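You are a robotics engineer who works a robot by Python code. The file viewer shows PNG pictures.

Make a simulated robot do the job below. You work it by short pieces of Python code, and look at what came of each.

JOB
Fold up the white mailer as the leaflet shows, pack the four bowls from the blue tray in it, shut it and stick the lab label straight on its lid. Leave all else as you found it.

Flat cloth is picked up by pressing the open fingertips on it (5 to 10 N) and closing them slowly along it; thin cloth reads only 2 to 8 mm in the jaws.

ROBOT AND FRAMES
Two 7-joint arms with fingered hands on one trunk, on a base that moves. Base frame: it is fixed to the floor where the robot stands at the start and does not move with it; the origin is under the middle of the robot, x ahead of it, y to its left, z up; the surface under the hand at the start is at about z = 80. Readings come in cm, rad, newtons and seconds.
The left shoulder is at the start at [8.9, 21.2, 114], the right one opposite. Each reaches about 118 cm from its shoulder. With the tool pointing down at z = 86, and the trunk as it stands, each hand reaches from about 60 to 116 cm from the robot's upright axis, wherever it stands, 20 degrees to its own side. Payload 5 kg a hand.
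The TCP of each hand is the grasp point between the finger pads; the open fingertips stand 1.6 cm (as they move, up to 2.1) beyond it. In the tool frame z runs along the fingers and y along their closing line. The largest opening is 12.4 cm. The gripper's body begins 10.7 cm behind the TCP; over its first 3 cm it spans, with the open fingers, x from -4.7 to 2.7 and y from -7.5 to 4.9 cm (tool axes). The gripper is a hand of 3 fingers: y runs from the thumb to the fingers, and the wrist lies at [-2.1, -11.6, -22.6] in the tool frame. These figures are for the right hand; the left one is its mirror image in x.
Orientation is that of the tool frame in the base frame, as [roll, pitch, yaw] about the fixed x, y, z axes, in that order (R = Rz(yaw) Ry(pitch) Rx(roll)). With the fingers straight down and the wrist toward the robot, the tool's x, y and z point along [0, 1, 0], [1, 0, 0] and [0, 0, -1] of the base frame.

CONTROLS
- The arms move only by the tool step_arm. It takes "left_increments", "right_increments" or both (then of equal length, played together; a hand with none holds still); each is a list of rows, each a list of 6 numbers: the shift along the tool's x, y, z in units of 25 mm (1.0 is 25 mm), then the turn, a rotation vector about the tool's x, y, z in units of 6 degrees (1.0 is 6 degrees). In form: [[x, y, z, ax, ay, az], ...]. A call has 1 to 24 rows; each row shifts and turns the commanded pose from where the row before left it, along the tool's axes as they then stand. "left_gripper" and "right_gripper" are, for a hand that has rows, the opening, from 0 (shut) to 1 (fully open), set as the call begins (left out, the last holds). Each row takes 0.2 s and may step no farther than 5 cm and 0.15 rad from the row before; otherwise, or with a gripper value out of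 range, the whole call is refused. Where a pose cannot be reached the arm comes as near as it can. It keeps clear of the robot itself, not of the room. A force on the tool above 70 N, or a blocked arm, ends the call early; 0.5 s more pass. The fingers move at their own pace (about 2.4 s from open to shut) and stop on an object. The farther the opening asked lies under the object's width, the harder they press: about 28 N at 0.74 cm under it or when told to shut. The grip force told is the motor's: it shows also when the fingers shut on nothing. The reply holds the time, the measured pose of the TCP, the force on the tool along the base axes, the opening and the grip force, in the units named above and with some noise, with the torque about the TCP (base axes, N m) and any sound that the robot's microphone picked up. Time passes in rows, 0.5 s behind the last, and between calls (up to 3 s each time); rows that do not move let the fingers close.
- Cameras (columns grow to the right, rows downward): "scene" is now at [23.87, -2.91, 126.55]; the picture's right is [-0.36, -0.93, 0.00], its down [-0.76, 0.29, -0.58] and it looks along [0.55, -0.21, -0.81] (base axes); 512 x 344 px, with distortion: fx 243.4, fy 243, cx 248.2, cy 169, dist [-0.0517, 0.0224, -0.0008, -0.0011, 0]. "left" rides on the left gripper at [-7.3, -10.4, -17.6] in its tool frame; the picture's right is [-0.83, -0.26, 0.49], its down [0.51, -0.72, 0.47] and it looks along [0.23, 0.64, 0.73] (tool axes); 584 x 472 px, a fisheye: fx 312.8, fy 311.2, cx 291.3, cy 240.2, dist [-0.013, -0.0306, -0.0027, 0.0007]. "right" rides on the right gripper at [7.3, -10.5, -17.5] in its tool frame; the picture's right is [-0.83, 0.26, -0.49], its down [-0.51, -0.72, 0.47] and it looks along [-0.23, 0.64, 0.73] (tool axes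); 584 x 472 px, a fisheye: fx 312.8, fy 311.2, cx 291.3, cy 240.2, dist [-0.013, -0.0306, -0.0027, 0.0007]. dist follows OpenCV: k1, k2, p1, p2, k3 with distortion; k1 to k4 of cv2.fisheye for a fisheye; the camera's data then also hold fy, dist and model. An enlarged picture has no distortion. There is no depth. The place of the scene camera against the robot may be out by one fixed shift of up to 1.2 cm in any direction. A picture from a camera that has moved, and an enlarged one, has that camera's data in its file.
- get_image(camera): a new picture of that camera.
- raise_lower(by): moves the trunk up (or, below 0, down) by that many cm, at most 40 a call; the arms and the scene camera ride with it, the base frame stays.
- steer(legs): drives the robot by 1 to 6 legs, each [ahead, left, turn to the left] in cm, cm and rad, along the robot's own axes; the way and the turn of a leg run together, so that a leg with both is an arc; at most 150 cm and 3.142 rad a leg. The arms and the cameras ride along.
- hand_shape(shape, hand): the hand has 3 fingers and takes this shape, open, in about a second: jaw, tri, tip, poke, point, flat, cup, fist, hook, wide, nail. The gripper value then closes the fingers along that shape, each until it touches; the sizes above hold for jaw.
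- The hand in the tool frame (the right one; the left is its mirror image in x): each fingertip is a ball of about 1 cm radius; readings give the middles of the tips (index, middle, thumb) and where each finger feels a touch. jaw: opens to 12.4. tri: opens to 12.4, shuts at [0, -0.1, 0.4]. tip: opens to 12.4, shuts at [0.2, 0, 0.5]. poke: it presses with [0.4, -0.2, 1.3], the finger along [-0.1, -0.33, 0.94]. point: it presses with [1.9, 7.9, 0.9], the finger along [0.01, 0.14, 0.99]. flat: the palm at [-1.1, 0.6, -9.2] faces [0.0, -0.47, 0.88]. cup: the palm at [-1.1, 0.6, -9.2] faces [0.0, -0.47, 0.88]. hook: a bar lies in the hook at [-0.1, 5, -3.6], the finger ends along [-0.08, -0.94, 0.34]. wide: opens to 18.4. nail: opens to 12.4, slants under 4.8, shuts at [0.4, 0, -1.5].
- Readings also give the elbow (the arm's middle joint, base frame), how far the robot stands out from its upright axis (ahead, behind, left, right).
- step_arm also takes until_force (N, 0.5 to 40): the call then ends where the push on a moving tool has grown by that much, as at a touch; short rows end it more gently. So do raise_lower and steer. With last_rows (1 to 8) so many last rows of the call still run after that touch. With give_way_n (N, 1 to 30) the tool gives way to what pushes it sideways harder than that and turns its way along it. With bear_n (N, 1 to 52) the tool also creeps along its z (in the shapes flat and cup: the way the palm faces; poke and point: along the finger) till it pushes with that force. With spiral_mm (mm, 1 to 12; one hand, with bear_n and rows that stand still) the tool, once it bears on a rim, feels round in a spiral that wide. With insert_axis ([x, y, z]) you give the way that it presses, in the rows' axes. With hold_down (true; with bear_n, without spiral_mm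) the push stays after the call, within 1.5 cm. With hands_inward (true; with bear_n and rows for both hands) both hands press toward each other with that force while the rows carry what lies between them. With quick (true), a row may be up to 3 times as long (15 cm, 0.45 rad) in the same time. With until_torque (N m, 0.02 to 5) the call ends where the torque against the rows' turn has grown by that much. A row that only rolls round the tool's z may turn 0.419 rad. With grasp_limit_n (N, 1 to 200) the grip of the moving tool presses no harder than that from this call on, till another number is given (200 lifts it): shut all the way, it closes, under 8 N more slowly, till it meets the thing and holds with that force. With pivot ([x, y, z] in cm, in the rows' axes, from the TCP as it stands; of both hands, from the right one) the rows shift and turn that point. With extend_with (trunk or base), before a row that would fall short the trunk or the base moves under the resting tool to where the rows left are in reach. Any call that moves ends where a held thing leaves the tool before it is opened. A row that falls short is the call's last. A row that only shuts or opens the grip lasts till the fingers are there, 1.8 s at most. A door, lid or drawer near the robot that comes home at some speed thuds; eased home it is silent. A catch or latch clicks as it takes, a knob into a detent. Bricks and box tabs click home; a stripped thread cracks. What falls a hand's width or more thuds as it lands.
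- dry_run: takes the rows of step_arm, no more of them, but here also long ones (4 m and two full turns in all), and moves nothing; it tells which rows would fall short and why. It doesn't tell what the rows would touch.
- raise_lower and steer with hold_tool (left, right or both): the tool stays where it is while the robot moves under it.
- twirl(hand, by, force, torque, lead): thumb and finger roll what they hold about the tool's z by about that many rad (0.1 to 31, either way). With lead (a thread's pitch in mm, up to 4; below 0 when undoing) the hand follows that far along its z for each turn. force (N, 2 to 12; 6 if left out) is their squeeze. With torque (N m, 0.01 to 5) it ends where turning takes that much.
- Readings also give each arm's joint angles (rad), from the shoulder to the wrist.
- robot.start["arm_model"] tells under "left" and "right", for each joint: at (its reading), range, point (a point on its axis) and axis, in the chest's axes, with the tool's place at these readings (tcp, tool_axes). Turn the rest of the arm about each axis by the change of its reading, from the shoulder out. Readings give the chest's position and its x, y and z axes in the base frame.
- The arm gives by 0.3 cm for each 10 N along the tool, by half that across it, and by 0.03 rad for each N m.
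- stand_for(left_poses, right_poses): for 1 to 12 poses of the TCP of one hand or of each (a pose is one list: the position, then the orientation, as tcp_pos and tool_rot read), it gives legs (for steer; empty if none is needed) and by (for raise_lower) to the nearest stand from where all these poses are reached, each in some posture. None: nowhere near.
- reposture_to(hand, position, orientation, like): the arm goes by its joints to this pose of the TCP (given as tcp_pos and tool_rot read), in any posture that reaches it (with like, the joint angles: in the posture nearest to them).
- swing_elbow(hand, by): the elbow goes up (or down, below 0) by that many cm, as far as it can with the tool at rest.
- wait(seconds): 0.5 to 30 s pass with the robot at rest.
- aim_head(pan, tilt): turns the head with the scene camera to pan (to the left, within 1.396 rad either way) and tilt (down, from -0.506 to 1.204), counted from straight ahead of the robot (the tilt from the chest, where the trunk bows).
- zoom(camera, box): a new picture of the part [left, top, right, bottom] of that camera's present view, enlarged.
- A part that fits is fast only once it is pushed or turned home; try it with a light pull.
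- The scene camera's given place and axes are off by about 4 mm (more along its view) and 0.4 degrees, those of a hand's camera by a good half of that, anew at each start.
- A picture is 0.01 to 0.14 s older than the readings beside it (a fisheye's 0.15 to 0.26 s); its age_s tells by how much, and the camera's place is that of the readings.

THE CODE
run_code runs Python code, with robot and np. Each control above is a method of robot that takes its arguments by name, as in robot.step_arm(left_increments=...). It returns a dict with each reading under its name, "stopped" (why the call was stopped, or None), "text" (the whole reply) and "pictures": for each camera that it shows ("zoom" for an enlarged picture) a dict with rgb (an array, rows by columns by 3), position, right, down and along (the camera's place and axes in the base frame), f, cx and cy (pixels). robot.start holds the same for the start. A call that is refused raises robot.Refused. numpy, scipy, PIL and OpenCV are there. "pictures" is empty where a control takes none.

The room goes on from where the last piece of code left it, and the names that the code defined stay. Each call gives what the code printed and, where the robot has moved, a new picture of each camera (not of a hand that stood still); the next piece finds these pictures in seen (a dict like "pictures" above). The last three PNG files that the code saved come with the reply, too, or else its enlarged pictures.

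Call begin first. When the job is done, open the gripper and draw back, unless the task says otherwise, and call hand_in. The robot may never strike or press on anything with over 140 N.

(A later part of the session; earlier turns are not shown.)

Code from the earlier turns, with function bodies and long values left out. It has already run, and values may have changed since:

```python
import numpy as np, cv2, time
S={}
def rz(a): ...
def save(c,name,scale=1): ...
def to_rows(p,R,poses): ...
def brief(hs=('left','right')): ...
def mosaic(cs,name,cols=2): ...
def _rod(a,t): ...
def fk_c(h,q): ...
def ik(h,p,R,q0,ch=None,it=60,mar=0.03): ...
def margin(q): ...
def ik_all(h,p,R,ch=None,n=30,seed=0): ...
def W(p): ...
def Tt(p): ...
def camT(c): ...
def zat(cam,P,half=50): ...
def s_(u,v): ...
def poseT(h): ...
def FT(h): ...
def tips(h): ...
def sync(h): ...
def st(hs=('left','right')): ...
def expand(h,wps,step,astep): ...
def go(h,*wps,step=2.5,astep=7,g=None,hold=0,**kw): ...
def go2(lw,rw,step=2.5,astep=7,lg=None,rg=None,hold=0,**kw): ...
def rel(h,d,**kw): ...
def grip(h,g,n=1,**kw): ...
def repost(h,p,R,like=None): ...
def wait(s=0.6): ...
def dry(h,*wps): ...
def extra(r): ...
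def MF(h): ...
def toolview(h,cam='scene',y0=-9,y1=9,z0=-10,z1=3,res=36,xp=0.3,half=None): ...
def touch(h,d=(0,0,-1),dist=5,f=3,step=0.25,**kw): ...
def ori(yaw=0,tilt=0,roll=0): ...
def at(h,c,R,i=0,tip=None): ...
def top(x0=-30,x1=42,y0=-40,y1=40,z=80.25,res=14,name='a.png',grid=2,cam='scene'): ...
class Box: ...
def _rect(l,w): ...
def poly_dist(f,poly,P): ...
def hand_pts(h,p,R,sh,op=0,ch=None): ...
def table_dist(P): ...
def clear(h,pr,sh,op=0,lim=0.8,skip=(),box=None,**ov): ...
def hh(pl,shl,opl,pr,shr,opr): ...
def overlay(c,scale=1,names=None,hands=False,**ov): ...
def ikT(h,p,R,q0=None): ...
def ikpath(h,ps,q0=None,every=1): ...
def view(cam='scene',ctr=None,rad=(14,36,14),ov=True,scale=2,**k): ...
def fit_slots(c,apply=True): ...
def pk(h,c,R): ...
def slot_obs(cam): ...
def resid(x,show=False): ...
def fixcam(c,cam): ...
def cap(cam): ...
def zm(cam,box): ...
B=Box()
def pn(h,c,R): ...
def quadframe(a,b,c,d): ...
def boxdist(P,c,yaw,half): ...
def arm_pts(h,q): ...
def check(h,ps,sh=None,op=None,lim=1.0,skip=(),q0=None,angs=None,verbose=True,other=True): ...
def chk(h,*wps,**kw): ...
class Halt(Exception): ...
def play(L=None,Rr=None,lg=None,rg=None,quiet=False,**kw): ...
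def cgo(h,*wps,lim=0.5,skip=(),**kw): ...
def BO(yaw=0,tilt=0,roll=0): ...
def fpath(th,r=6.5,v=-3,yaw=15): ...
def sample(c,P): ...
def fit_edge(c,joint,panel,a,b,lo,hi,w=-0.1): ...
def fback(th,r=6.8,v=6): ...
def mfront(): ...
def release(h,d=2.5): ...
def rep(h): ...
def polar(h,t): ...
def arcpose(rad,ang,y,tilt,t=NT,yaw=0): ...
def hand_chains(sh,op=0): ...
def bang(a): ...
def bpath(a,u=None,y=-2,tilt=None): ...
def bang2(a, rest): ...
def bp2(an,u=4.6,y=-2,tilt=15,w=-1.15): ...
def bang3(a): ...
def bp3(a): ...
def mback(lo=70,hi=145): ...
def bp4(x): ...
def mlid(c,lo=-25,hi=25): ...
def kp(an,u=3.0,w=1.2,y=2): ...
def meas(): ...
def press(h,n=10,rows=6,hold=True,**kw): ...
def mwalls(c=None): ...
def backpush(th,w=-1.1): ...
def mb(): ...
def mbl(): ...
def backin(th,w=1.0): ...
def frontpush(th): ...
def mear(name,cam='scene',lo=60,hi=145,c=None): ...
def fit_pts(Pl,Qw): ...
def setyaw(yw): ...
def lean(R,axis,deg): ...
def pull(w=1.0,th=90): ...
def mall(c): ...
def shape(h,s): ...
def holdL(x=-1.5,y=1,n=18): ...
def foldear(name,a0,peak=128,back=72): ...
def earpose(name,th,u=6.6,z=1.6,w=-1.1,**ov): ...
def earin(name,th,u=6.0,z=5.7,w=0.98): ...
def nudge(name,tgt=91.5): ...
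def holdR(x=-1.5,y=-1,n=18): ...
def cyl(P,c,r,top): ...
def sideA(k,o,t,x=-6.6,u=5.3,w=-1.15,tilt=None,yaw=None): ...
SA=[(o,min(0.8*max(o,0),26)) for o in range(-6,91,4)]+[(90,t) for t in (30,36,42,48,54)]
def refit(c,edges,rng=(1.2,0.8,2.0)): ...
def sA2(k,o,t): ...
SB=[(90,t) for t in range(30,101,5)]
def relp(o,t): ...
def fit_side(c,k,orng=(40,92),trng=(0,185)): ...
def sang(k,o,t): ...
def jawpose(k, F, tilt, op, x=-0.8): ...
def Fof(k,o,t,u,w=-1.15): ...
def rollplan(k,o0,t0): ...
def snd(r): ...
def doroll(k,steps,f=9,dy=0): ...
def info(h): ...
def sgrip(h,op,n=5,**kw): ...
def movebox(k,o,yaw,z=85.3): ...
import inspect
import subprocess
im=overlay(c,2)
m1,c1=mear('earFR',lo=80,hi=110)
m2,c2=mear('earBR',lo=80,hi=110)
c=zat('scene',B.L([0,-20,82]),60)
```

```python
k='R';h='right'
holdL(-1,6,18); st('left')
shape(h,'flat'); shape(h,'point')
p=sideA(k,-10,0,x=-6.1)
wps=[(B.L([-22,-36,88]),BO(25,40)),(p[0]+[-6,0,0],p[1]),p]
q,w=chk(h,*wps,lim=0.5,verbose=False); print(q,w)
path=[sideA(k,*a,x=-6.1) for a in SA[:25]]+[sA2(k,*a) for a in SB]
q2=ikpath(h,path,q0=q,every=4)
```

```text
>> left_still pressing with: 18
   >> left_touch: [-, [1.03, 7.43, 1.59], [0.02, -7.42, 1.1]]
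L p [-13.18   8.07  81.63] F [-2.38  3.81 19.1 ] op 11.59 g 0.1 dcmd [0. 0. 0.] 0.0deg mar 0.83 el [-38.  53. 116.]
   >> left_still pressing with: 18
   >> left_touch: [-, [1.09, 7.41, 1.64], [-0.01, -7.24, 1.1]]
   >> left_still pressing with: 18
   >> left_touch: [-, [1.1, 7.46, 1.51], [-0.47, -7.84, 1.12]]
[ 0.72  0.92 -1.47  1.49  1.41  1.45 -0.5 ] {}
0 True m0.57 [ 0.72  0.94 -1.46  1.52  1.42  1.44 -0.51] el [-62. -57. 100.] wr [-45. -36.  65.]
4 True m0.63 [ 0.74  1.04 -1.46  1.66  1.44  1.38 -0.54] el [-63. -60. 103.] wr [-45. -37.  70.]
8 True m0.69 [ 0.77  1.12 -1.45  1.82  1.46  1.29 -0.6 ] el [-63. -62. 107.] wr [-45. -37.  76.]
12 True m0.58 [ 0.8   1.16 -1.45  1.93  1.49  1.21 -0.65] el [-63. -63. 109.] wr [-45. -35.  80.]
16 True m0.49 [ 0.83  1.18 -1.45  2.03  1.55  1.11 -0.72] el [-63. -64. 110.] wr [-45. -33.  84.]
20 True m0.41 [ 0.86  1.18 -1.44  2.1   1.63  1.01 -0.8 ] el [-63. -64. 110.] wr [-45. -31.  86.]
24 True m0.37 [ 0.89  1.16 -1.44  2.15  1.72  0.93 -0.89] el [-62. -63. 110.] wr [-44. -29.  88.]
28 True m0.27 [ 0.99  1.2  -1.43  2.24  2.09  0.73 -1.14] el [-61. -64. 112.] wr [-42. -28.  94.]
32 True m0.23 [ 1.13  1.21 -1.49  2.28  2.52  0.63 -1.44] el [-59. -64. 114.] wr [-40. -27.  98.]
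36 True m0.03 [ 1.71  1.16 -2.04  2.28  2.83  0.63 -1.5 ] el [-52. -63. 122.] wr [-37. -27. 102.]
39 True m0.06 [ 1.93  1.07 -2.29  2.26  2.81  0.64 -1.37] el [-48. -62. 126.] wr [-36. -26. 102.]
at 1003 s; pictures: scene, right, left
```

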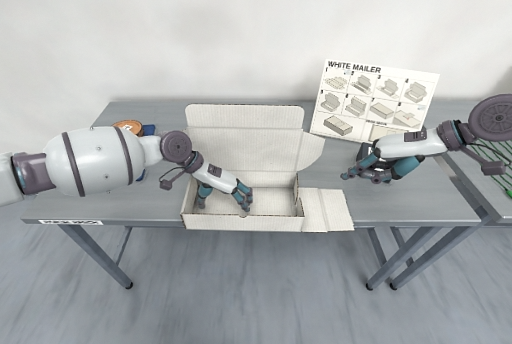

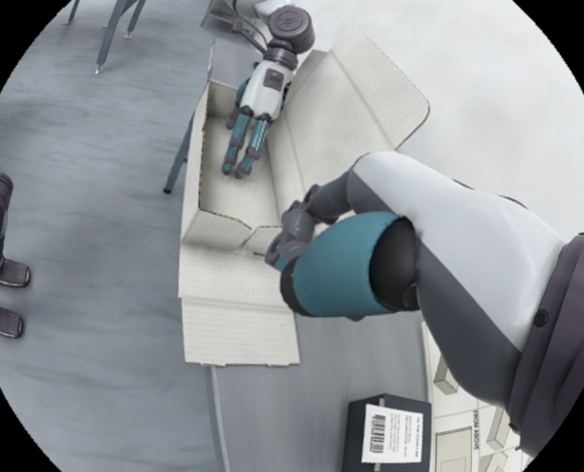

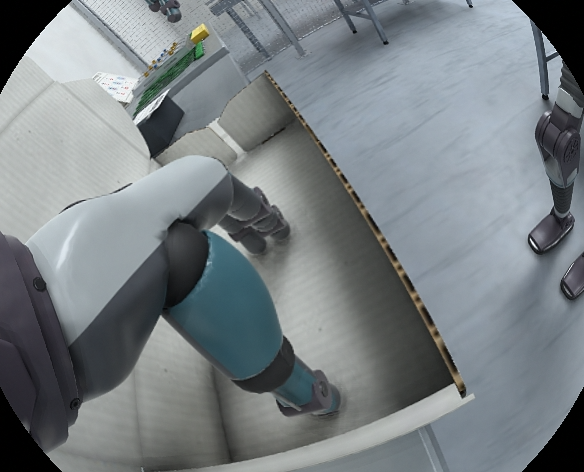

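```python
r=cgo(h,*wps,lim=0.5,until_force=6,quiet=True); st(h); print(r['stopped'])
if not r['stopped']:
    for a in SA[:8]:
        r=go(h,sideA(k,*a,x=-6.1),step=0.8,until_force=5,quiet=True); snd(r)
        print(a,rz(-B.yaw)@FT(h),S['right_touch'] if 'right_touch' in S else None,r['stopped'])
        if r['stopped']: break
    B.a.update(sang(k,*a))
    save(overlay(zat('scene',B.L([0,-22,82]),70)),'a.png')
```

```text
R p [-21.12 -30.73  69.12] F [0.08 0.35 0.7 ] op 0.0 g 0.0 dcmd [ 0.04  0.13 -0.12] 0.2deg mar 0.53 el [-61. -57. 100.]
None
(-6, 0.0) [0.59 0.13 0.2 ] None None
(-2, 0.0) [-0.61  0.18 -0.6 ] None None
(2, 1.6) [-0.26  0.11 -1.1 ] None None
(6, 4.800000000000001) [ 1.08  0.01 -0.3 ] [[2.1, 8.6, -2.17], None, None] None
(10, 8.0) [0.09 1.11 0.6 ] [[2.24, 8.51, -2.17], None, None] None
(14, 11.200000000000001) [ 0.5  -0.44 -1.2 ] [[2.59, 8.59, -0.36], None, None] None
(18, 14.4) [-0.07 -0.89 -1.4 ] [[2.61, 8.66, -0.29], None, None] None
(22, 17.6) [-1.05 -1.94 -1.  ] [[2.6, 8.6, -0.3], None, None] None
at 1034 s; pictures: scene, right, a.png
```

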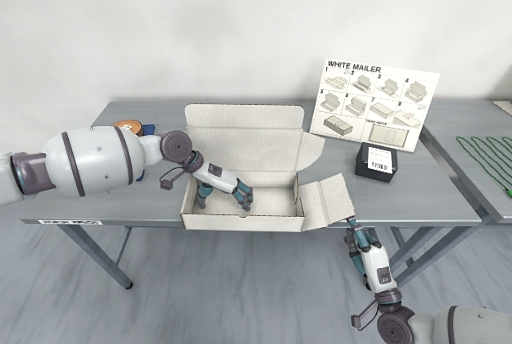

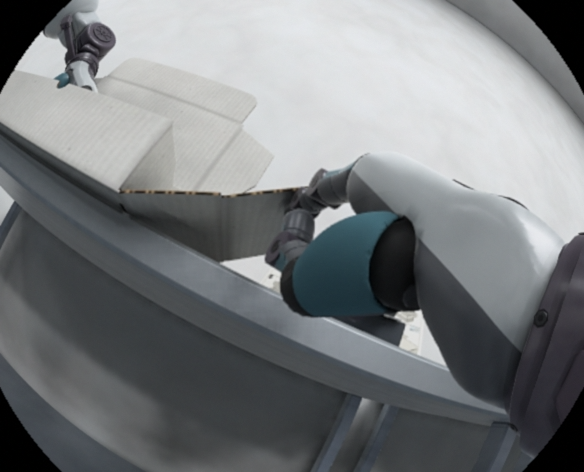

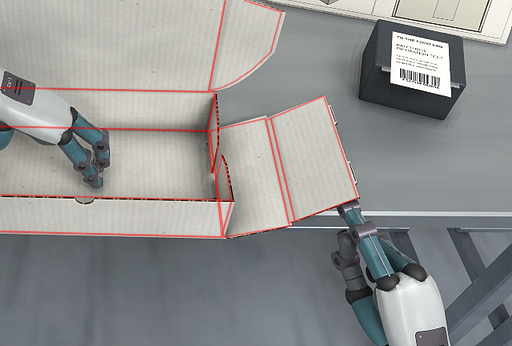

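```python
for a in SA[8:25]:
    r=go(h,sideA(k,*a,x=-5.7),step=0.8,until_force=5,quiet=True); snd(r)
    print(a,rz(-B.yaw)@FT(h),S['right_touch'] if 'right_touch' in S else None,r['stopped'])
    if r['stopped']: break
B.a.update(sang(k,*a))
save(overlay(zat('scene',B.L([0,-18,88]),70)),'a.png')
```

```text
(26, 20.8) [-0.16 -0.39 -1.4 ] [[2.52, 8.55, -0.32], None, None] None
(30, 24.0) [-1.24 -1.47 -0.2 ] [[2.65, 8.44, -0.22], None, None] None
(34, 26) [-0.39  0.16 -0.8 ] [[2.49, 8.56, -0.29], None, None] None
(38, 26) [-0.17  0.15 -0.5 ] [[2.61, 8.63, 0.72], None, None] None
(42, 26) [ 0.45 -0.57 -0.3 ] [[2.58, 8.59, -0.27], None, None] None
(46, 26) [-0.22 -0.52 -1.1 ] [[2.53, 8.43, 0.81], None, None] None
(50, 26) [-0.92 -1.45  0.  ] [[2.46, 8.59, 0.64], None, None] None
(54, 26) [ 0.65 -0.81 -0.1 ] [[2.56, 8.55, 0.73], None, None] None
(58, 26) [-0.33 -0.24 -0.8 ] [[2.57, 8.35, 0.7], None, None] None
(62, 26) [ 0.78  0.21 -0.7 ] [[2.46, 8.58, 0.78], None, None] None
(66, 26) [ 0.69 -0.91  1.3 ] [[2.51, 8.46, 0.78], None, None] None
(70, 26) [ 0.3  -1.28  0.4 ] [[2.59, 8.53, 0.76], None, None] None
(74, 26) [ 0.79 -0.87  0.1 ] [[2.47, 8.58, 0.7], None, None] None
(78, 26) [ 1.18 -1.57  1.2 ] [[2.61, 8.53, 0.76], None, None] None
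(82, 26) [-0.62 -1.12 -0.1 ] [[2.65, 8.39, 0.72], None, None] None
(86, 26) [-0.75 -1.6   0.  ] [[2.61, 8.28, 0.55], None, None] None
(90, 26) [ 0.09 -1.8   0.1 ] [[2.55, 7.87, 0.5], None, None] None
at 1053 s; pictures: scene, right, a.png
```

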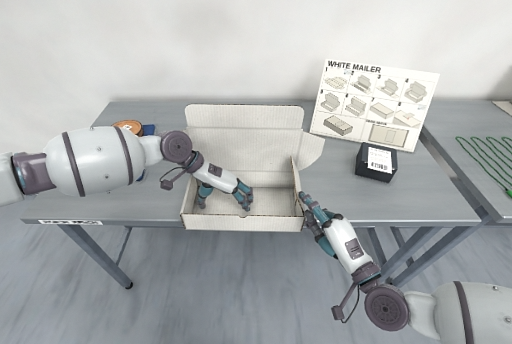

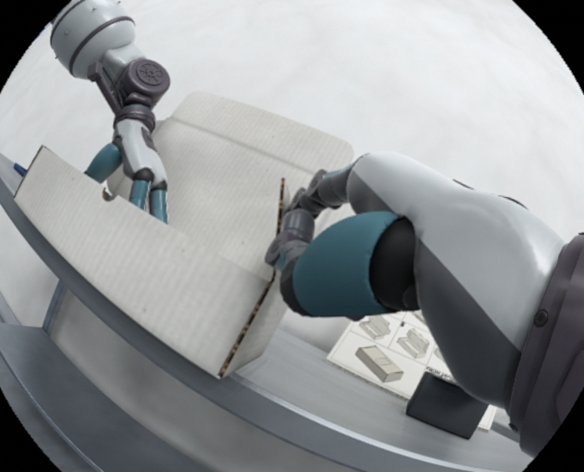

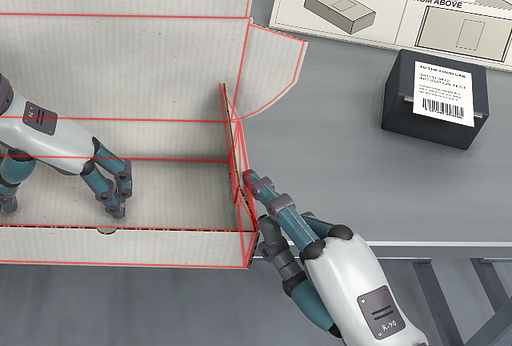

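```python
def sA3(k,o,t,T=22,Y=35): return sideA(k,o,t,x=np.interp(t,[26,90],[-5.2,-3.5]),u=5.6,tilt=np.interp(t,[26,90],[58,T]),yaw=np.interp(t,[26,90],[25,Y]))
for T,Y in [(22,35),(22,50),(22,60),(28,50),(30,35)]:
    q=np.array(S['right_joint angles']); ms=[]; cl=set()
    for a in SB:
        p=sA3(k,*a,T=T,Y=Y); q,ok=ikT(h,*p,q); ms.append(round(margin(q),2) if ok else -1)
        for s in clear(h,p,'point',lim=0.4,**sang(k,*a)): 
            if not s.startswith('index[1') : cl.add((a[1],s))
    print(T,Y,ms,sorted(cl)[:8], hh(poseT('left'),'jaw',12.4,p,'point',0))
```

```text
22 35 [0.33, 0.31, 0.29, 0.27, 0.26, 0.24, 0.24, 0.23, 0.23, 0.12, 0.03, 0.03, 0.03, 0.04, 0.06] [(100, 'middle[10/18]-innR 0.3'), (100, 'middle[11/18]-outR 0.1'), (100, 'middle[11/18]-spineR 0.1'), (100, 'middle[12/18]-front 0.4')] (7.7, 'index', 'index')
22 50 [0.33, 0.32, 0.31, 0.3, 0.3, 0.3, 0.3, 0.3, 0.31, 0.19, 0.05, 0.03, 0.04, 0.05, 0.06] [(100, 'middle[10/18]-outR 0.3'), (100, 'middle[10/18]-spineR 0.3')] (7.7, 'index', 'index')
22 60 [0.34, 0.33, 0.32, 0.32, 0.33, 0.34, 0.35, 0.36, 0.38, 0.4, 0.34, 0.29, 0.26, 0.27, 0.27] [(100, 'middle[10/18]-outR 0.3'), (100, 'middle[10/18]-spineR 0.3')] (7.7, 'index', 'index')
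28 50 [0.34, 0.33, 0.32, 0.32, 0.32, 0.32, 0.32, 0.33, 0.34, 0.35, 0.36, 0.31, 0.21, 0.22, 0.23] [(95, 'middle[10/18]-outR 0.2'), (95, 'middle[10/18]-spineR 0.2'), (95, 'thumb[13/17]-front 0.3'), (95, 'thumb[13/17]-innR 0.4'), (95, 'thumb[13/17]-spineR 0.4'), (100, 'middle[10/18]-earFR 0.3'), (100, 'middle[10/18]-outR -0.3'), (100, 'middle[10/18]-spineR -0.3')] (7.7, 'index', 'index')
30 35 [0.33, 0.32, 0.3, 0.29, 0.28, 0.28, 0.27, 0.27, 0.26, 0.26, 0.27, 0.23, 0.14, 0.16, 0.17] [(85, 'middle[12/18]-outR 0.4'), (85, 'middle[12/18]-spineR 0.4'), (90, 'middle[12/18]-front 0.4'), (90, 'middle[12/18]-outR 0.1'), (90, 'middle[12/18]-spineR 0.1'), (95, 'middle[10/18]-innR 0.0'), (95, 'middle[11/18]-earFR 0.1'), (95, 'middle[11/18]-outR -0.3')] (7.7, 'index', 'index')
at 1053 s; pictures: none, as the robot has not moved
```

```python
for a in SB:
    r=go(h,sA3(k,*a,T=22,Y=60),step=0.8,astep=4,until_force=6,quiet=True); snd(r)
    print(a,rz(-B.yaw)@FT(h),S['right_touch'] if 'right_touch' in S else None,r['stopped'])
    if r['stopped']: break
B.a.update(sang(k,*a)); st()
save(overlay(zat('scene',B.L([0,-14,86]),70)),'a.png')
```

```text
(90, 30) [-0.33 -0.78  0.1 ] [[2.51, 7.57, 0.5], None, None] None
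(90, 35) [ 0.24 -2.17  0.1 ] [[2.36, 7.7, 0.6], None, None] None
(90, 40) [ 0.96 -2.09  1.2 ] [[2.39, 7.93, 0.59], None, None] None
(90, 45) [-0.26 -2.81 -0.1 ] [[2.46, 7.68, 0.55], None, None] None
(90, 50) [-1.44 -1.77  1.7 ] [[2.36, 7.62, 0.69], None, None] None
(90, 55) [-1.62 -2.39  0.8 ] [[2.26, 7.54, 0.69], None, None] None
(90, 60) [-0.18 -1.69  1.7 ] [[2.21, 7.61, 0.84], None, None] None
(90, 65) [ 0.41 -0.48  1.3 ] [[2.12, 7.72, 0.75], None, None] None
(90, 70) [0.93 0.38 2.  ] [[2.07, 7.49, 0.62], None, None] None
(90, 75) [-1.09 -0.23  2.6 ] [[1.99, 7.26, 0.82], None, None] None
(90, 80) [-0.91 -0.15  2.2 ] [[1.92, 7.5, 0.78], None, None] None
(90, 85) [-0.46 -0.73  2.1 ] [[1.92, 7.48, 0.67], None, None] None
(90, 90) [-0.74  0.24  1.7 ] [[1.94, 7.52, 0.69], None, None] None
(90, 95) [-1.19 -0.27  3.1 ] [[1.81, 7.36, 0.85], None, [2.44, 1.12, -2.24]] None
   >> left_still pressing with: 18
   >> left_touch: [-, [1.07, 7.51, 1.5], [-0.5, -7.72, 1.19]]
   >> right_touch: [[1.81, 7.23, 0.78], -, [2.32, 0.97, -2.18]]
   >> stopped in row 1 (right hand): the force on the tool changed by as much as was asked; the commanded pose now lies on the row's line, as far along as the tool got
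(90, 100) [-0.42 -0.82  5.4 ] [[1.81, 7.23, 0.78], None, [2.32, 0.97, -2.18]] stopped in row 1 (right hand): the force on the tool changed by as much as was asked; the commanded pose now lies on the row's line, as far along as the tool got
L p [-13.03   7.96  81.68] F [ 2.08  0.13 16.7 ] op 10.98 g 0.0 dcmd [-0.15  0.12 -0.05] 0.6deg mar 0.83 el [-38.  52. 115.]
R p [-18.51 -15.95  85.86] F [-0.45 -0.81  5.4 ] op 11.89 g 0.0 dcmd [0. 0. 0.] 0.0deg mar 0.35 el [-50. -63. 125.]
at 1067 s; pictures: scene, right, a.png
```

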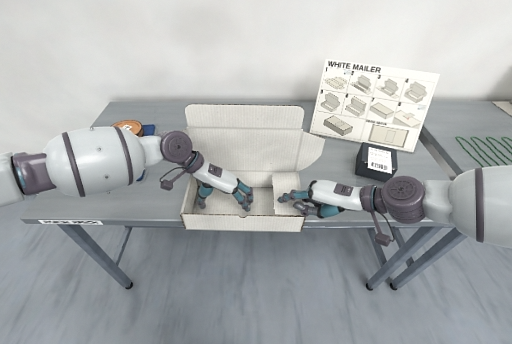

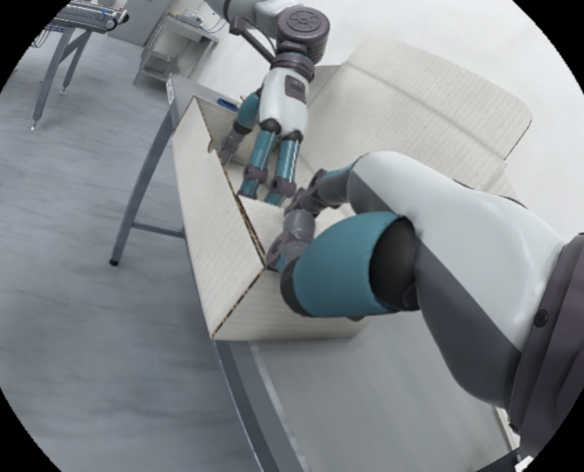

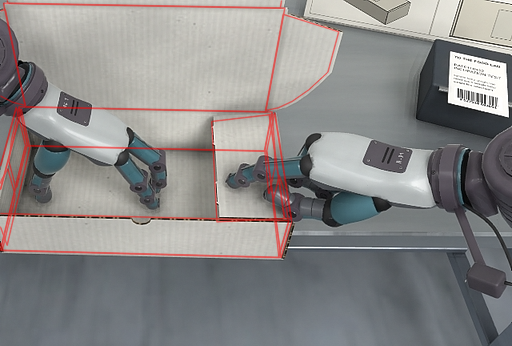

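```python
def sA4(o,t): return sideA(k,o,t,x=-3.5,u=5.6,tilt=np.interp(o+t,[110,180],[35,22]),yaw=60)
for a in [(90,90),(88,82),(84,75),(79,69),(73,63),(67,58),(61,53),(56,48)]:
    r=go(h,sA4(*a),step=0.8,astep=4,until_force=8,quiet=True); snd(r)
    print(a,rz(-B.yaw)@FT(h),S['right_touch'] if 'right_touch' in S else None,r['stopped'])
r=rel(h,[-3,-4,5],step=1.5,quiet=True)
B.a.update(sang(k,67,60))
c=zat('scene',B.L([0,-18,86]),60); save(overlay(c,2),'a.png'); save(overlay(cap('right'),2),'b.png'); st()
```

```text
(90, 90) [-1.34  0.1   1.5 ] [[1.9, 7.41, 0.69], None, None] None
(88, 82) [0.5  0.63 1.3 ] [[1.82, 7.5, 0.82], None, None] None
(84, 75) [-0.36  0.61  1.4 ] [[1.94, 7.7, 0.78], None, None] None
(79, 69) [-0.05 -0.67  1.3 ] [[2.09, 7.67, 0.99], None, None] None
(73, 63) [0.76 0.52 0.  ] None None
(67, 58) [ 0.46  0.73 -0.5 ] None None
(61, 53) [0.03 0.98 0.2 ] None None
(56, 48) [ 0.78  0.21 -1.1 ] None None
L p [-13.02   7.98  81.7 ] F [ 2.39  1.32 19.  ] op 10.97 g 0.0 dcmd [-0.16  0.09 -0.07] 0.7deg mar 0.82 el [-38.  52. 116.]
R p [-21.37 -29.42  93.49] F [ 0.28 -0.75 -0.8 ] op 0.0 g 0.1 dcmd [ 0.07 -0.03  0.04] 0.6deg mar 0.24 el [-69. -68. 119.]
at 1081 s; pictures: scene, right, a.png, b.png
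```

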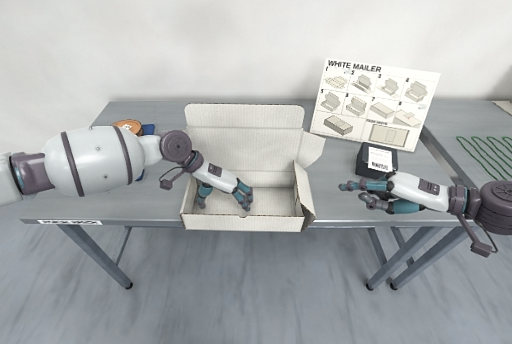

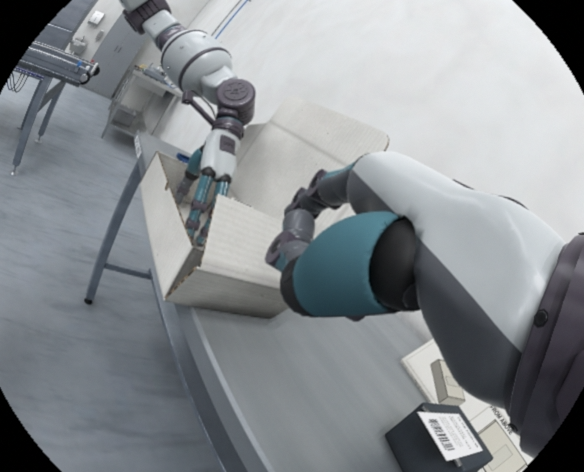

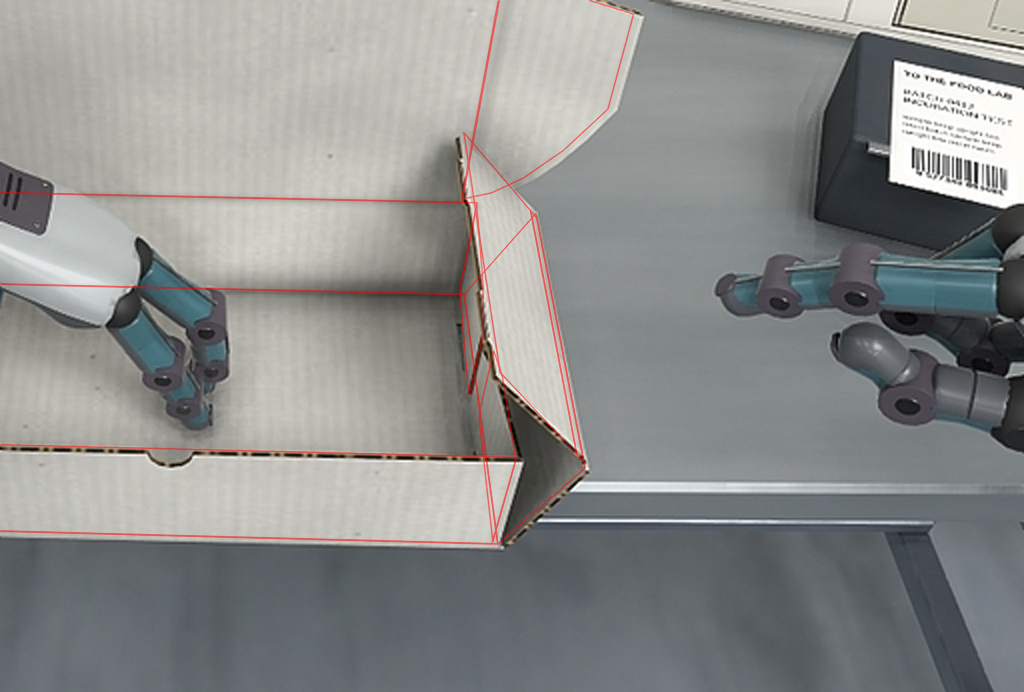

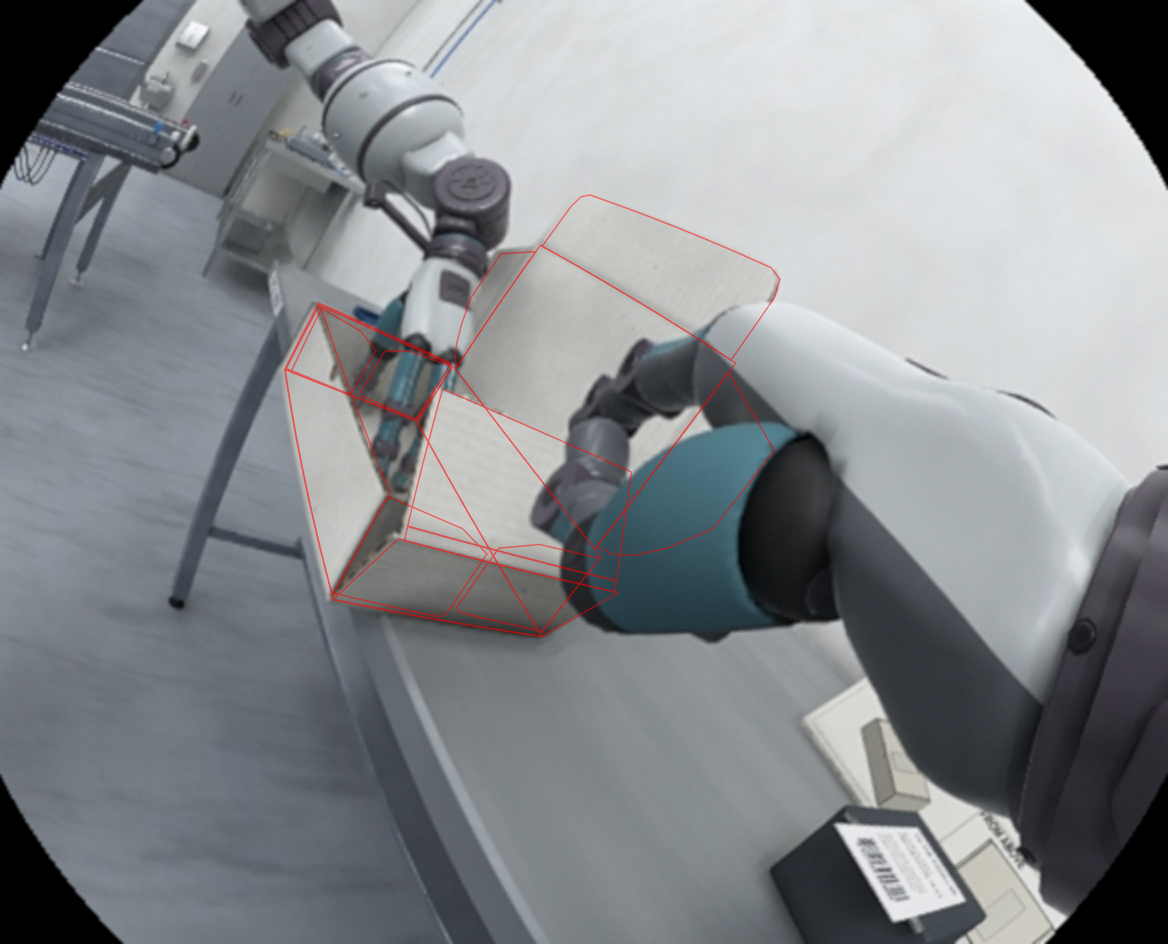

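```python
B.a.update(sang(k,67,61))
rel(h,[0,-3,5],step=2,quiet=True)
shape(h,'flat'); shape(h,'jaw')
PL=rollplan(k,67,61)
grip(h,6.3/12.4,n=6,quiet=True); S['_g'+h]=6.3; st(h)
p0=PL[0][1]
wps=[(p0[0]+[0,-3,5],p0[1]),p0]
q,w=chk(h,*wps,lim=0.4,verbose=False); print(q,w)
ikpath(h,[x[1] for x in PL],q0=q,every=4)
for an,pr,op in PL[::4]: print(hh(poseT('left'),'jaw',12.4,pr,'jaw',op))
print(np.array(S[h+'_fingertips']))
```

```text
>> left_still pressing with: 18
   >> left_touch: [-, [1.2, 7.54, 1.59], [-0.62, -7.67, 1.17]]
   >> left_still pressing with: 18
   >> left_touch: [-, [1.23, 7.48, 1.5], [-0.64, -7.72, 1.14]]
R p [-21.44 -32.27  98.29] F [-0.59  0.74  0.2 ] op 6.26 g 0.0 dcmd [ 0.13 -0.18  0.24] 0.6deg mar 0.28 el [-71. -68. 121.]
[ 0.96  0.93 -0.66  1.63  2.2  -1.16 -1.36] {}
0 True m0.67 [ 0.96  0.93 -0.66  1.63  2.2  -1.16 -1.36] el [-54. -58. 105.] wr [-12. -43. 105.]
4 True m0.81 [ 1.07  0.85 -0.84  1.7   1.91 -1.06 -1.13] el [-50. -55. 105.] wr [-12. -32. 105.]
8 True m0.78 [ 1.17  0.84 -0.97  1.74  1.68 -1.11 -0.95] el [-47. -55. 106.] wr [-12. -28. 107.]
12 True m0.77 [ 1.23  0.82 -1.03  1.75  1.56 -1.17 -0.85] el [-46. -54. 107.] wr [-12. -25. 108.]
16 True m0.77 [ 1.22  0.83 -1.03  1.74  1.57 -1.17 -0.86] el [-46. -54. 107.] wr [-12. -26. 107.]
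(16.7, 'middle', 'middle')
(7.3, 'middle', 'middle')
(6.3, 'middle', 'middle')
(6.7, 'middle', 'middle')
(8.1, 'middle', 'middle')
[[ 0.82  4.16  0.52]
 [-1.47  4.13  0.52]
 [-0.02 -4.18  0.36]]
at 1090 s; pictures: scene, right
```

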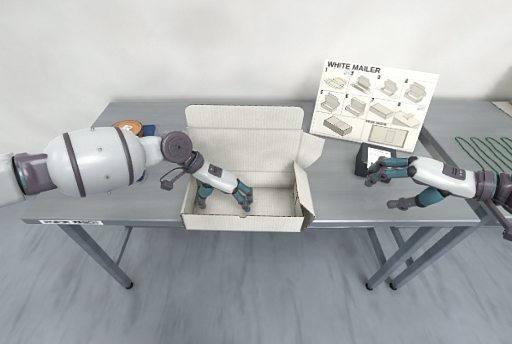

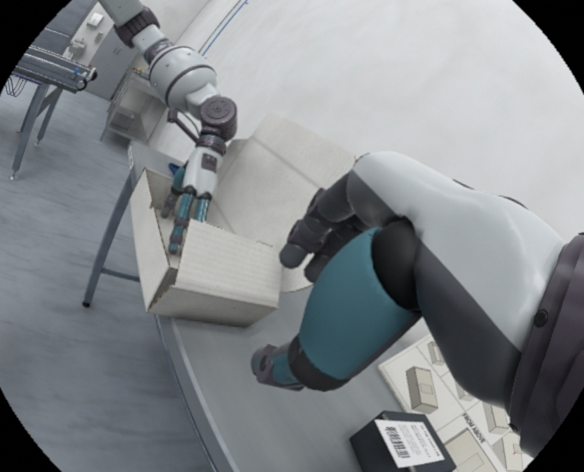

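```python
cgo(h,*wps,lim=0.4,quiet=True)
ok=doroll(k,PL[1:11]); print(ok)
c=zat('scene',B.L([0,-14,85]),50); save(overlay(c,2),'a.png')
```

```text
67 61 op 6.30/6.25 g 0.2 F [ 0.13 -0.43  0.15] tips [[-17.7, 92.68], [-17.74, 92.66], [-24.89, 88.43]] []
78.5 69 op 6.30/6.25 g 0.0 F [ 0.14 -0.21  0.22] tips [[-14.24, 91.94], [-14.23, 91.87], [-21.57, 87.99]] [True, False, False]
90 79 op 6.30/6.24 g 0.0 F [-0.15  0.09  0.73] tips [[-11.33, 90.38], [-11.34, 90.37], [-18.97, 87.09]] [False, True, False]
90 90 op 6.30/6.24 g 0.1 F [-0.14 -0.49  0.8 ] tips [[-10.83, 89.15], [-10.87, 89.16], [-18.64, 86.27]] [False, True, False]
90 100 op 6.27/6.32 g 0.0 F [-0.11  0.17  0.64] tips [[-10.58, 88.15], [-10.54, 88.25], [-18.43, 85.37]] [False, True, False]
90 110 op 5.83/5.90 g 0.1 F [0.02 0.47 1.16] tips [[-10.85, 87.12], [-10.85, 87.12], [-18.44, 85.03]] [False, True, False]
90 120 op 5.33/4.80 g 1.7 F [ 0.11 -0.62  0.78] tips [[-11.49, 86.24], [-11.23, 86.22], [-18.12, 85.04]] [False, True, True]
   >> left_still pressing with: 18
   >> left_touch: [-, [1.07, 7.4, 1.51], [-0.54, -7.7, 1.17]]
   >> right_touch: [-, [-2.14, 3.45, 1.59], -]
   >> stopped in row 2 (right hand): the held thing left the tool; the commanded pose is now the measured one
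90 130 op 4.76/4.37 g 2.0 F [0.26 0.26 0.71] tips [[-12.14, 85.64], [-12.0, 85.82], [-18.32, 85.14]] [True, True, True]
90 138 op 4.26/4.40 g 0.0 F [0.27 1.85 1.17] tips [[-12.22, 85.47], [-12.09, 85.43], [-18.54, 85.01]] [True, True, False]
90 146 op 3.73/3.63 g 2.1 F [-0.49  1.47  1.11] tips [[-12.98, 85.1], [-12.92, 85.21], [-18.45, 85.11]] [True, True, True]
True
at 1118 s; pictures: scene, right, a.png
```

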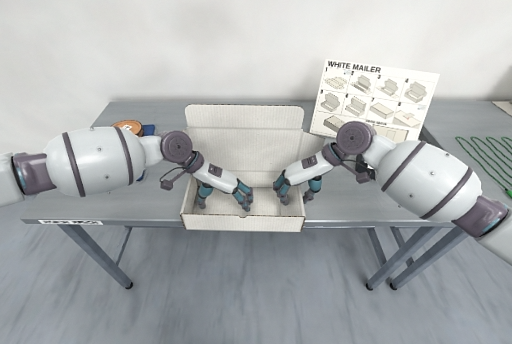

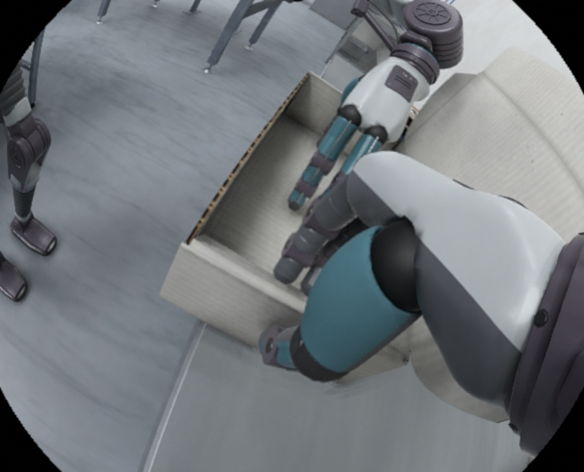

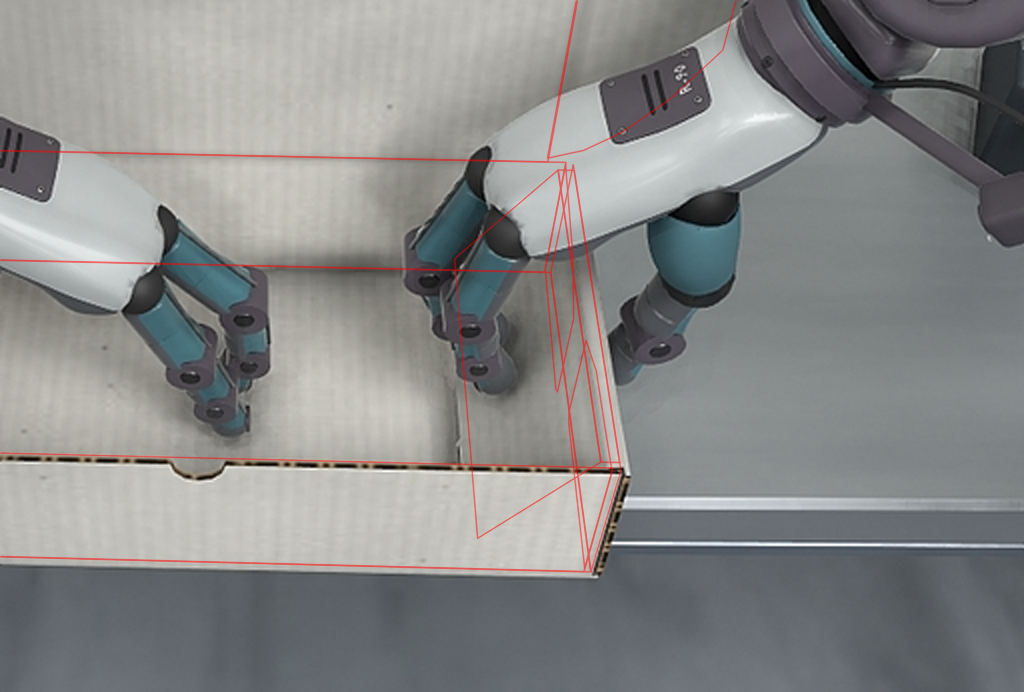

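```python
ok=doroll(k,PL[11:],dy=-0.2); print(ok)
sgrip(h,0.9); 
c=zat('scene',B.L([0,-14,85]),50); save(overlay(c,2),'a.png')
```

```text
>> left_still pressing with: 18
   >> left_touch: [-, [1.13, 7.56, 1.56], [-0.57, -7.63, 1.22]]
   >> right_touch: [-, [-1.9, 2.48, 1.38], [0.03, -1.88, 0.33]]
   >> stopped in row 1 (right hand): the held thing left the tool; the commanded pose is now the measured one
90 153 op 3.25/3.25 g 7.4 F [ 0.35 -1.57  1.03] tips [[-13.28, 84.56], [-13.2, 84.55], [-18.35, 84.58]] [True, True, True]
90 160 op 2.75/2.75 g 4.0 F [ 0.26 -5.53  1.48] tips [[-14.0, 84.43], [-13.74, 84.41], [-18.36, 84.61]] [True, False, True]
90 166 op 2.32/2.47 g 8.3 F [ 0.24 -6.76  1.2 ] tips [[-14.13, 84.42], [-14.13, 84.47], [-18.31, 84.61]] [True, False, True]
90 171 op 1.95/2.08 g 4.9 F [-0.18 -4.13  3.26] tips [[-14.4, 84.3], [-14.47, 84.33], [-18.18, 84.53]] [True, True, True]
90 176 op 1.59/2.01 g 17.9 F [-0.01 -1.97  3.76] tips [[-14.68, 84.35], [-14.61, 84.3], [-18.26, 84.53]] [True, True, True]
90 180 op 1.30/1.98 g 14.9 F [ 0.57 -1.73  4.56] tips [[-14.69, 84.4], [-14.57, 84.3], [-18.27, 84.5]] [True, True, True]
True
op 1.85 g 27.9 F [ 0.72 -2.61  4.2 ] tips [[-14.73, 84.39], [-14.76, 84.35], [-18.29, 84.39]] [True, True, True]
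at 1134 s; pictures: scene, right, a.png
```

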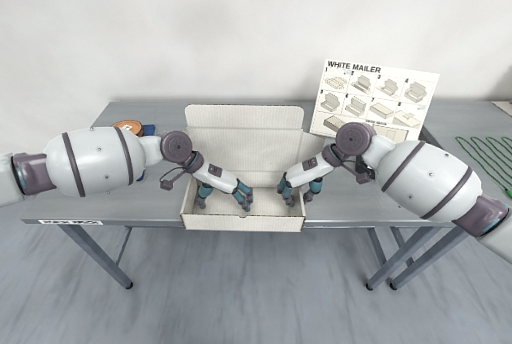

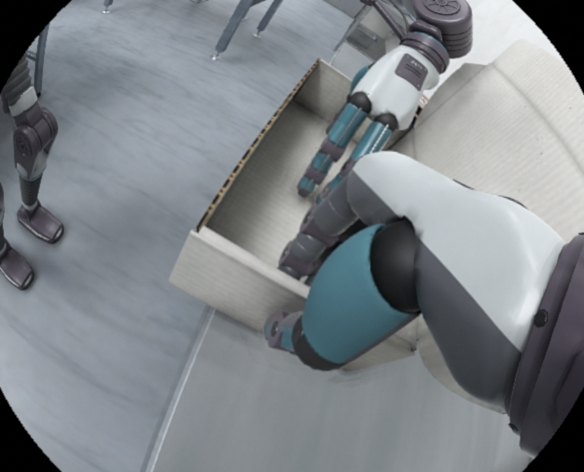

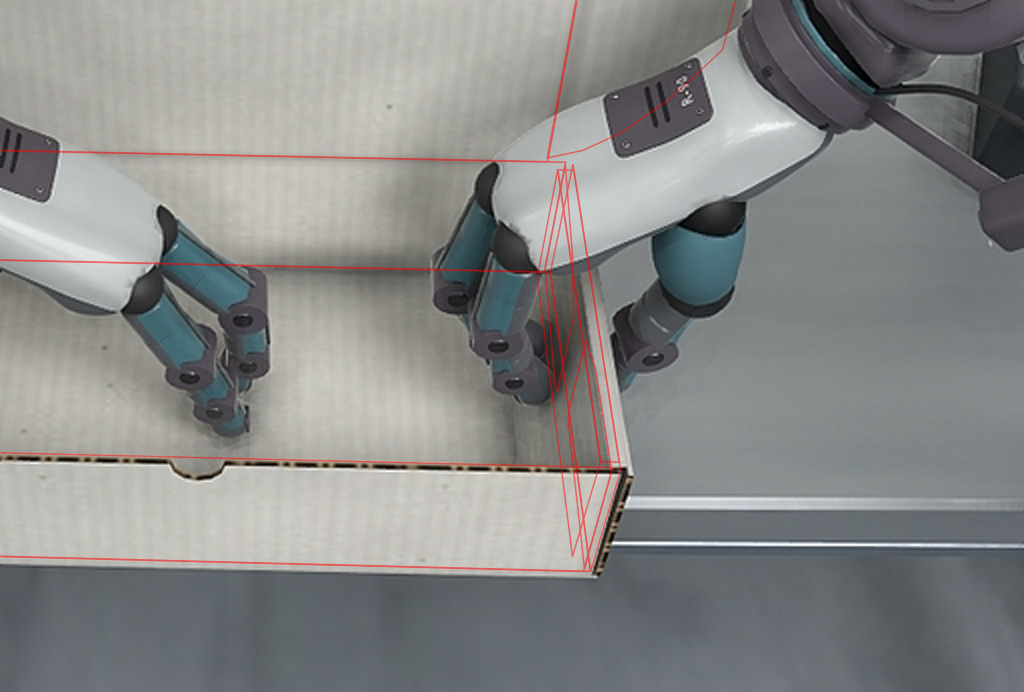

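```python
sgrip(h,0.5); 
sgrip(h,0.1)
```

```text
op 1.79 g 28.6 F [ 0.37 -3.58  4.52] tips [[-14.86, 84.32], [-14.88, 84.4], [-18.33, 84.33]] [True, True, True]
op 1.81 g 28.5 F [ 0.26 -3.85  4.56] tips [[-14.88, 84.31], [-14.9, 84.4], [-18.35, 84.32]] [True, True, True]
at 1138 s; pictures: scene
```

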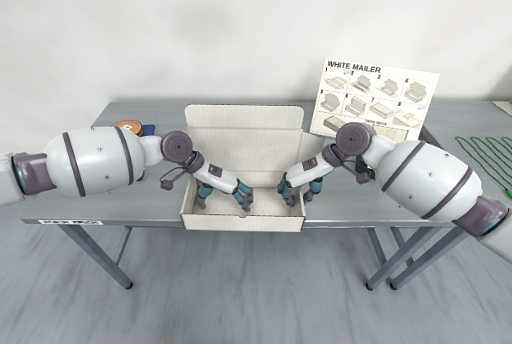

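```python
for d in ([0,-0.1,0.12],[0,-0.1,0.12],[0,-0.05,0.1]):
    try:
        r=rel(h,d,hold=3,quiet=True); snd(r)
    except Halt as e: print(e)
    info(h)
    if S['right_opening']<1.2: break
```

```text
op 1.79 g 27.9 F [ 0.23 -1.98  0.53] tips [[-14.95, 84.35], [-14.88, 84.41], [-18.17, 84.49]] [True, True, True]
op 1.72 g 28.0 F [ 0.62 -1.34 -0.1 ] tips [[-15.14, 84.34], [-15.07, 84.4], [-18.31, 84.56]] [True, True, True]
op 1.30 g 27.5 F [ 0.1  -1.2  -1.16] tips [[-15.32, 84.43], [-15.24, 84.39], [-18.27, 84.47]] [True, True, True]
at 1144 s; pictures: scene, right
```

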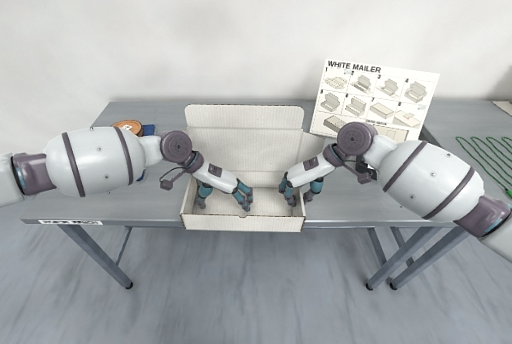

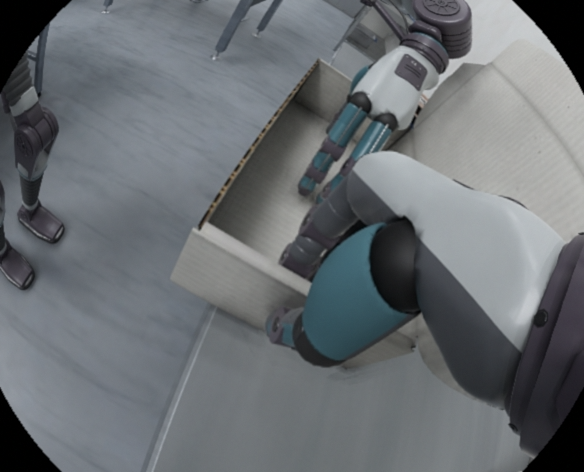

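```python
r=grip(h,None,n=5,quiet=True); snd(r); info(h); extra(r)
r=rel(h,[0,-0.12,0.0],hold=4,quiet=True); snd(r); info(h); extra(r)
```

```text
op 1.14 g 28.2 F [-0.43 -3.71 -0.72] tips [[-15.61, 84.46], [-15.52, 84.47], [-18.17, 84.5]] [True, True, True]
   >> left_still pressing with: 18
   >> left_touch: [-, [1.24, 7.53, 1.61], [-0.59, -7.65, 1.2]]
   >> right_touch: [[0.8, 0.69, 0.44], [-1.56, 0.73, 0.47], [-0.03, -0.48, 0.17]]
op 0.95 g 27.8 F [-0.23 -3.71 -0.95] tips [[-15.81, 84.37], [-15.74, 84.35], [-18.2, 84.63]] [True, True, True]
   >> left_still pressing with: 18
   >> left_touch: [-, [1.2, 7.53, 1.51], [-0.66, -7.65, 1.21]]
   >> right_touch: [[0.79, 0.42, 0.46], [-1.63, 0.44, 0.4], [0.05, -0.37, 0.18]]
at 1148 s; pictures: scene, right
```

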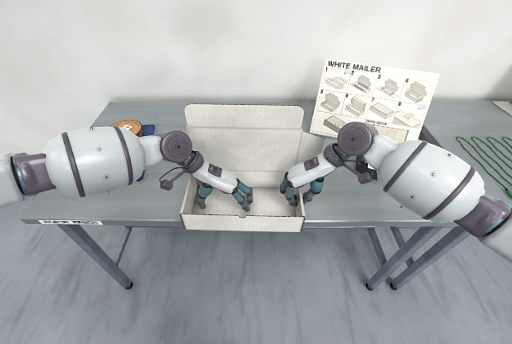

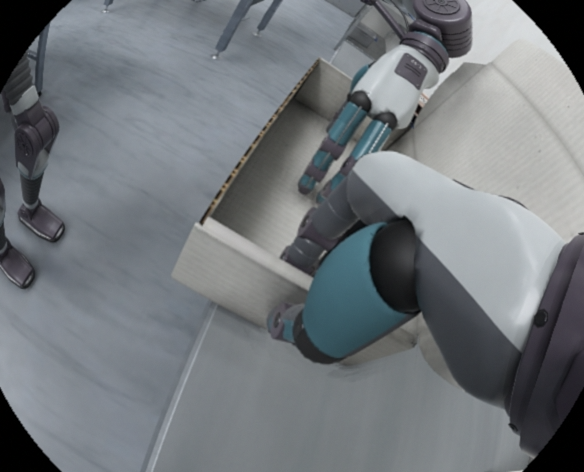

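```python
for d in ([0,-0.12,-0.12],[0,-0.05,-0.12],[0,0,-0.1]):
    r=rel(h,d,hold=4,quiet=True); snd(r); info(h)
    if MF(h)[2]>4: break
print(r['text'])
```

```text
op 0.90 g 27.6 F [-0.07 -1.03  0.04] tips [[-15.87, 84.44], [-15.7, 84.48], [-18.25, 84.67]] [True, True, True]
op 0.90 g 28.1 F [-0.42 -0.05  0.06] tips [[-15.88, 84.41], [-15.76, 84.51], [-18.16, 84.59]] [True, True, True]
op 0.89 g 28.2 F [-0.28 -0.3   1.96] tips [[-15.78, 84.29], [-15.76, 84.43], [-18.13, 84.57]] [True, True, True]
t: 1154.7
left_tcp_pos: [49.97, 13.48, 81.74]
left_tool_rot: [3.118, -0.01, -0.389]
left_ft_force: [0.7, 1.5, 16.2]
left_mean force: [0.82, 1.42, 17.16]
left_still pressing with: 18
left_wrist_torque: [-0.67, 0.12, -0.02]
left_opening: 10.99
left_grasp_force: 0.1
left_shape: jaw
left_fingertips: [[-0.81, 7.05, 0.38], [1.62, 7.15, 0.5], [-0.08, -6.87, 0.14]]
left_touch: [-, [1.11, 7.54, 1.52], [-0.63, -7.67, 1.18]]
left_joint angles: [1.587, 0.78, -1.587, 1.684, 1.796, -0.838, -0.918]
left_elbow: [41.87, 64.13, 115.46]
right_tcp_pos: [41.42, -7.73, 84.74]
right_tool_rot: [-3.129, 0.0, 2.757]
right_ft_force: [-0.8, 0.3, 2.6]
right_mean force: [-0.37, -0.17, 1.96]
right_wrist_torque: [0.07, 0.04, 0.09]
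right_opening: 0.89
right_grasp_force: 28.2
right_shape: jaw
right_fingertips: [[0.83, 1.21, 0.43], [-1.48, 1.23, 0.29], [-0.01, -1.14, 0.18]]
right_touch: [[0.75, 0.49, 0.41], [-1.55, 0.5, 0.26], [-0.01, -0.36, 0.19]]
right_joint angles: [1.155, 0.81, -0.923, 1.747, 1.529, -1.229, -0.869]
right_elbow: [-2.89, -32.11, 104.96]
right joints allow a turn about the tool's z of: [2.269, -2.618]
trunk travel left (down, up): [-48.0, 8.4]
robot x, y, heading: [-13.5, 29.28, -0.358]
stands out: [74.3, 26.0, 60.4, 63.5]
chest position: [-10.18, 27.82, 129.76]
chest axes: [[0.8662, -0.3255, -0.3792], [0.3517, 0.9361, -0.0001], [0.355, -0.1333, 0.9253]]
head pan, tilt: [0.0, 0.801]
at 1155 s; pictures: scene
```

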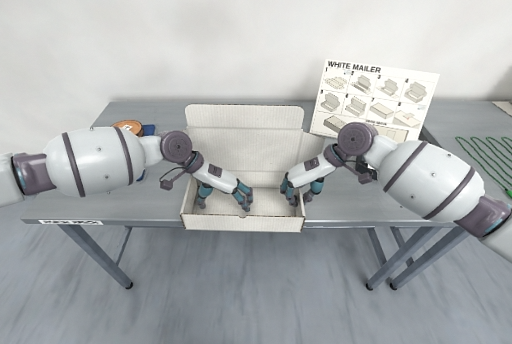

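```python
print(subprocess.run('grep -n -i "click\|sound" printed.txt | head -20',shell=True,capture_output=True,text=True).stdout)
sgrip(h,3.2,n=6)
c=zat('scene',B.L([0,-14,83]),35); save(overlay(c,2),'a.png')
c=zat('left',B.L([0,-16,82]),70); save(overlay(c,1),'b.png')
```

```text
code116:1: SyntaxWarning: invalid escape sequence '\|'
  print(subprocess.run('grep -n -i "click\|sound" printed.txt | head -20',shell=True,capture_output=True,text=True).stdout)

['heard: click, click']
   ## heard: click, click
op 3.13 g 0.0 F [-0.17  0.16  0.43] tips [[-14.6, 84.25], [-14.39, 84.17], [-19.69, 84.34]] []
at 1161 s; pictures: scene, right, a.png, b.png
```

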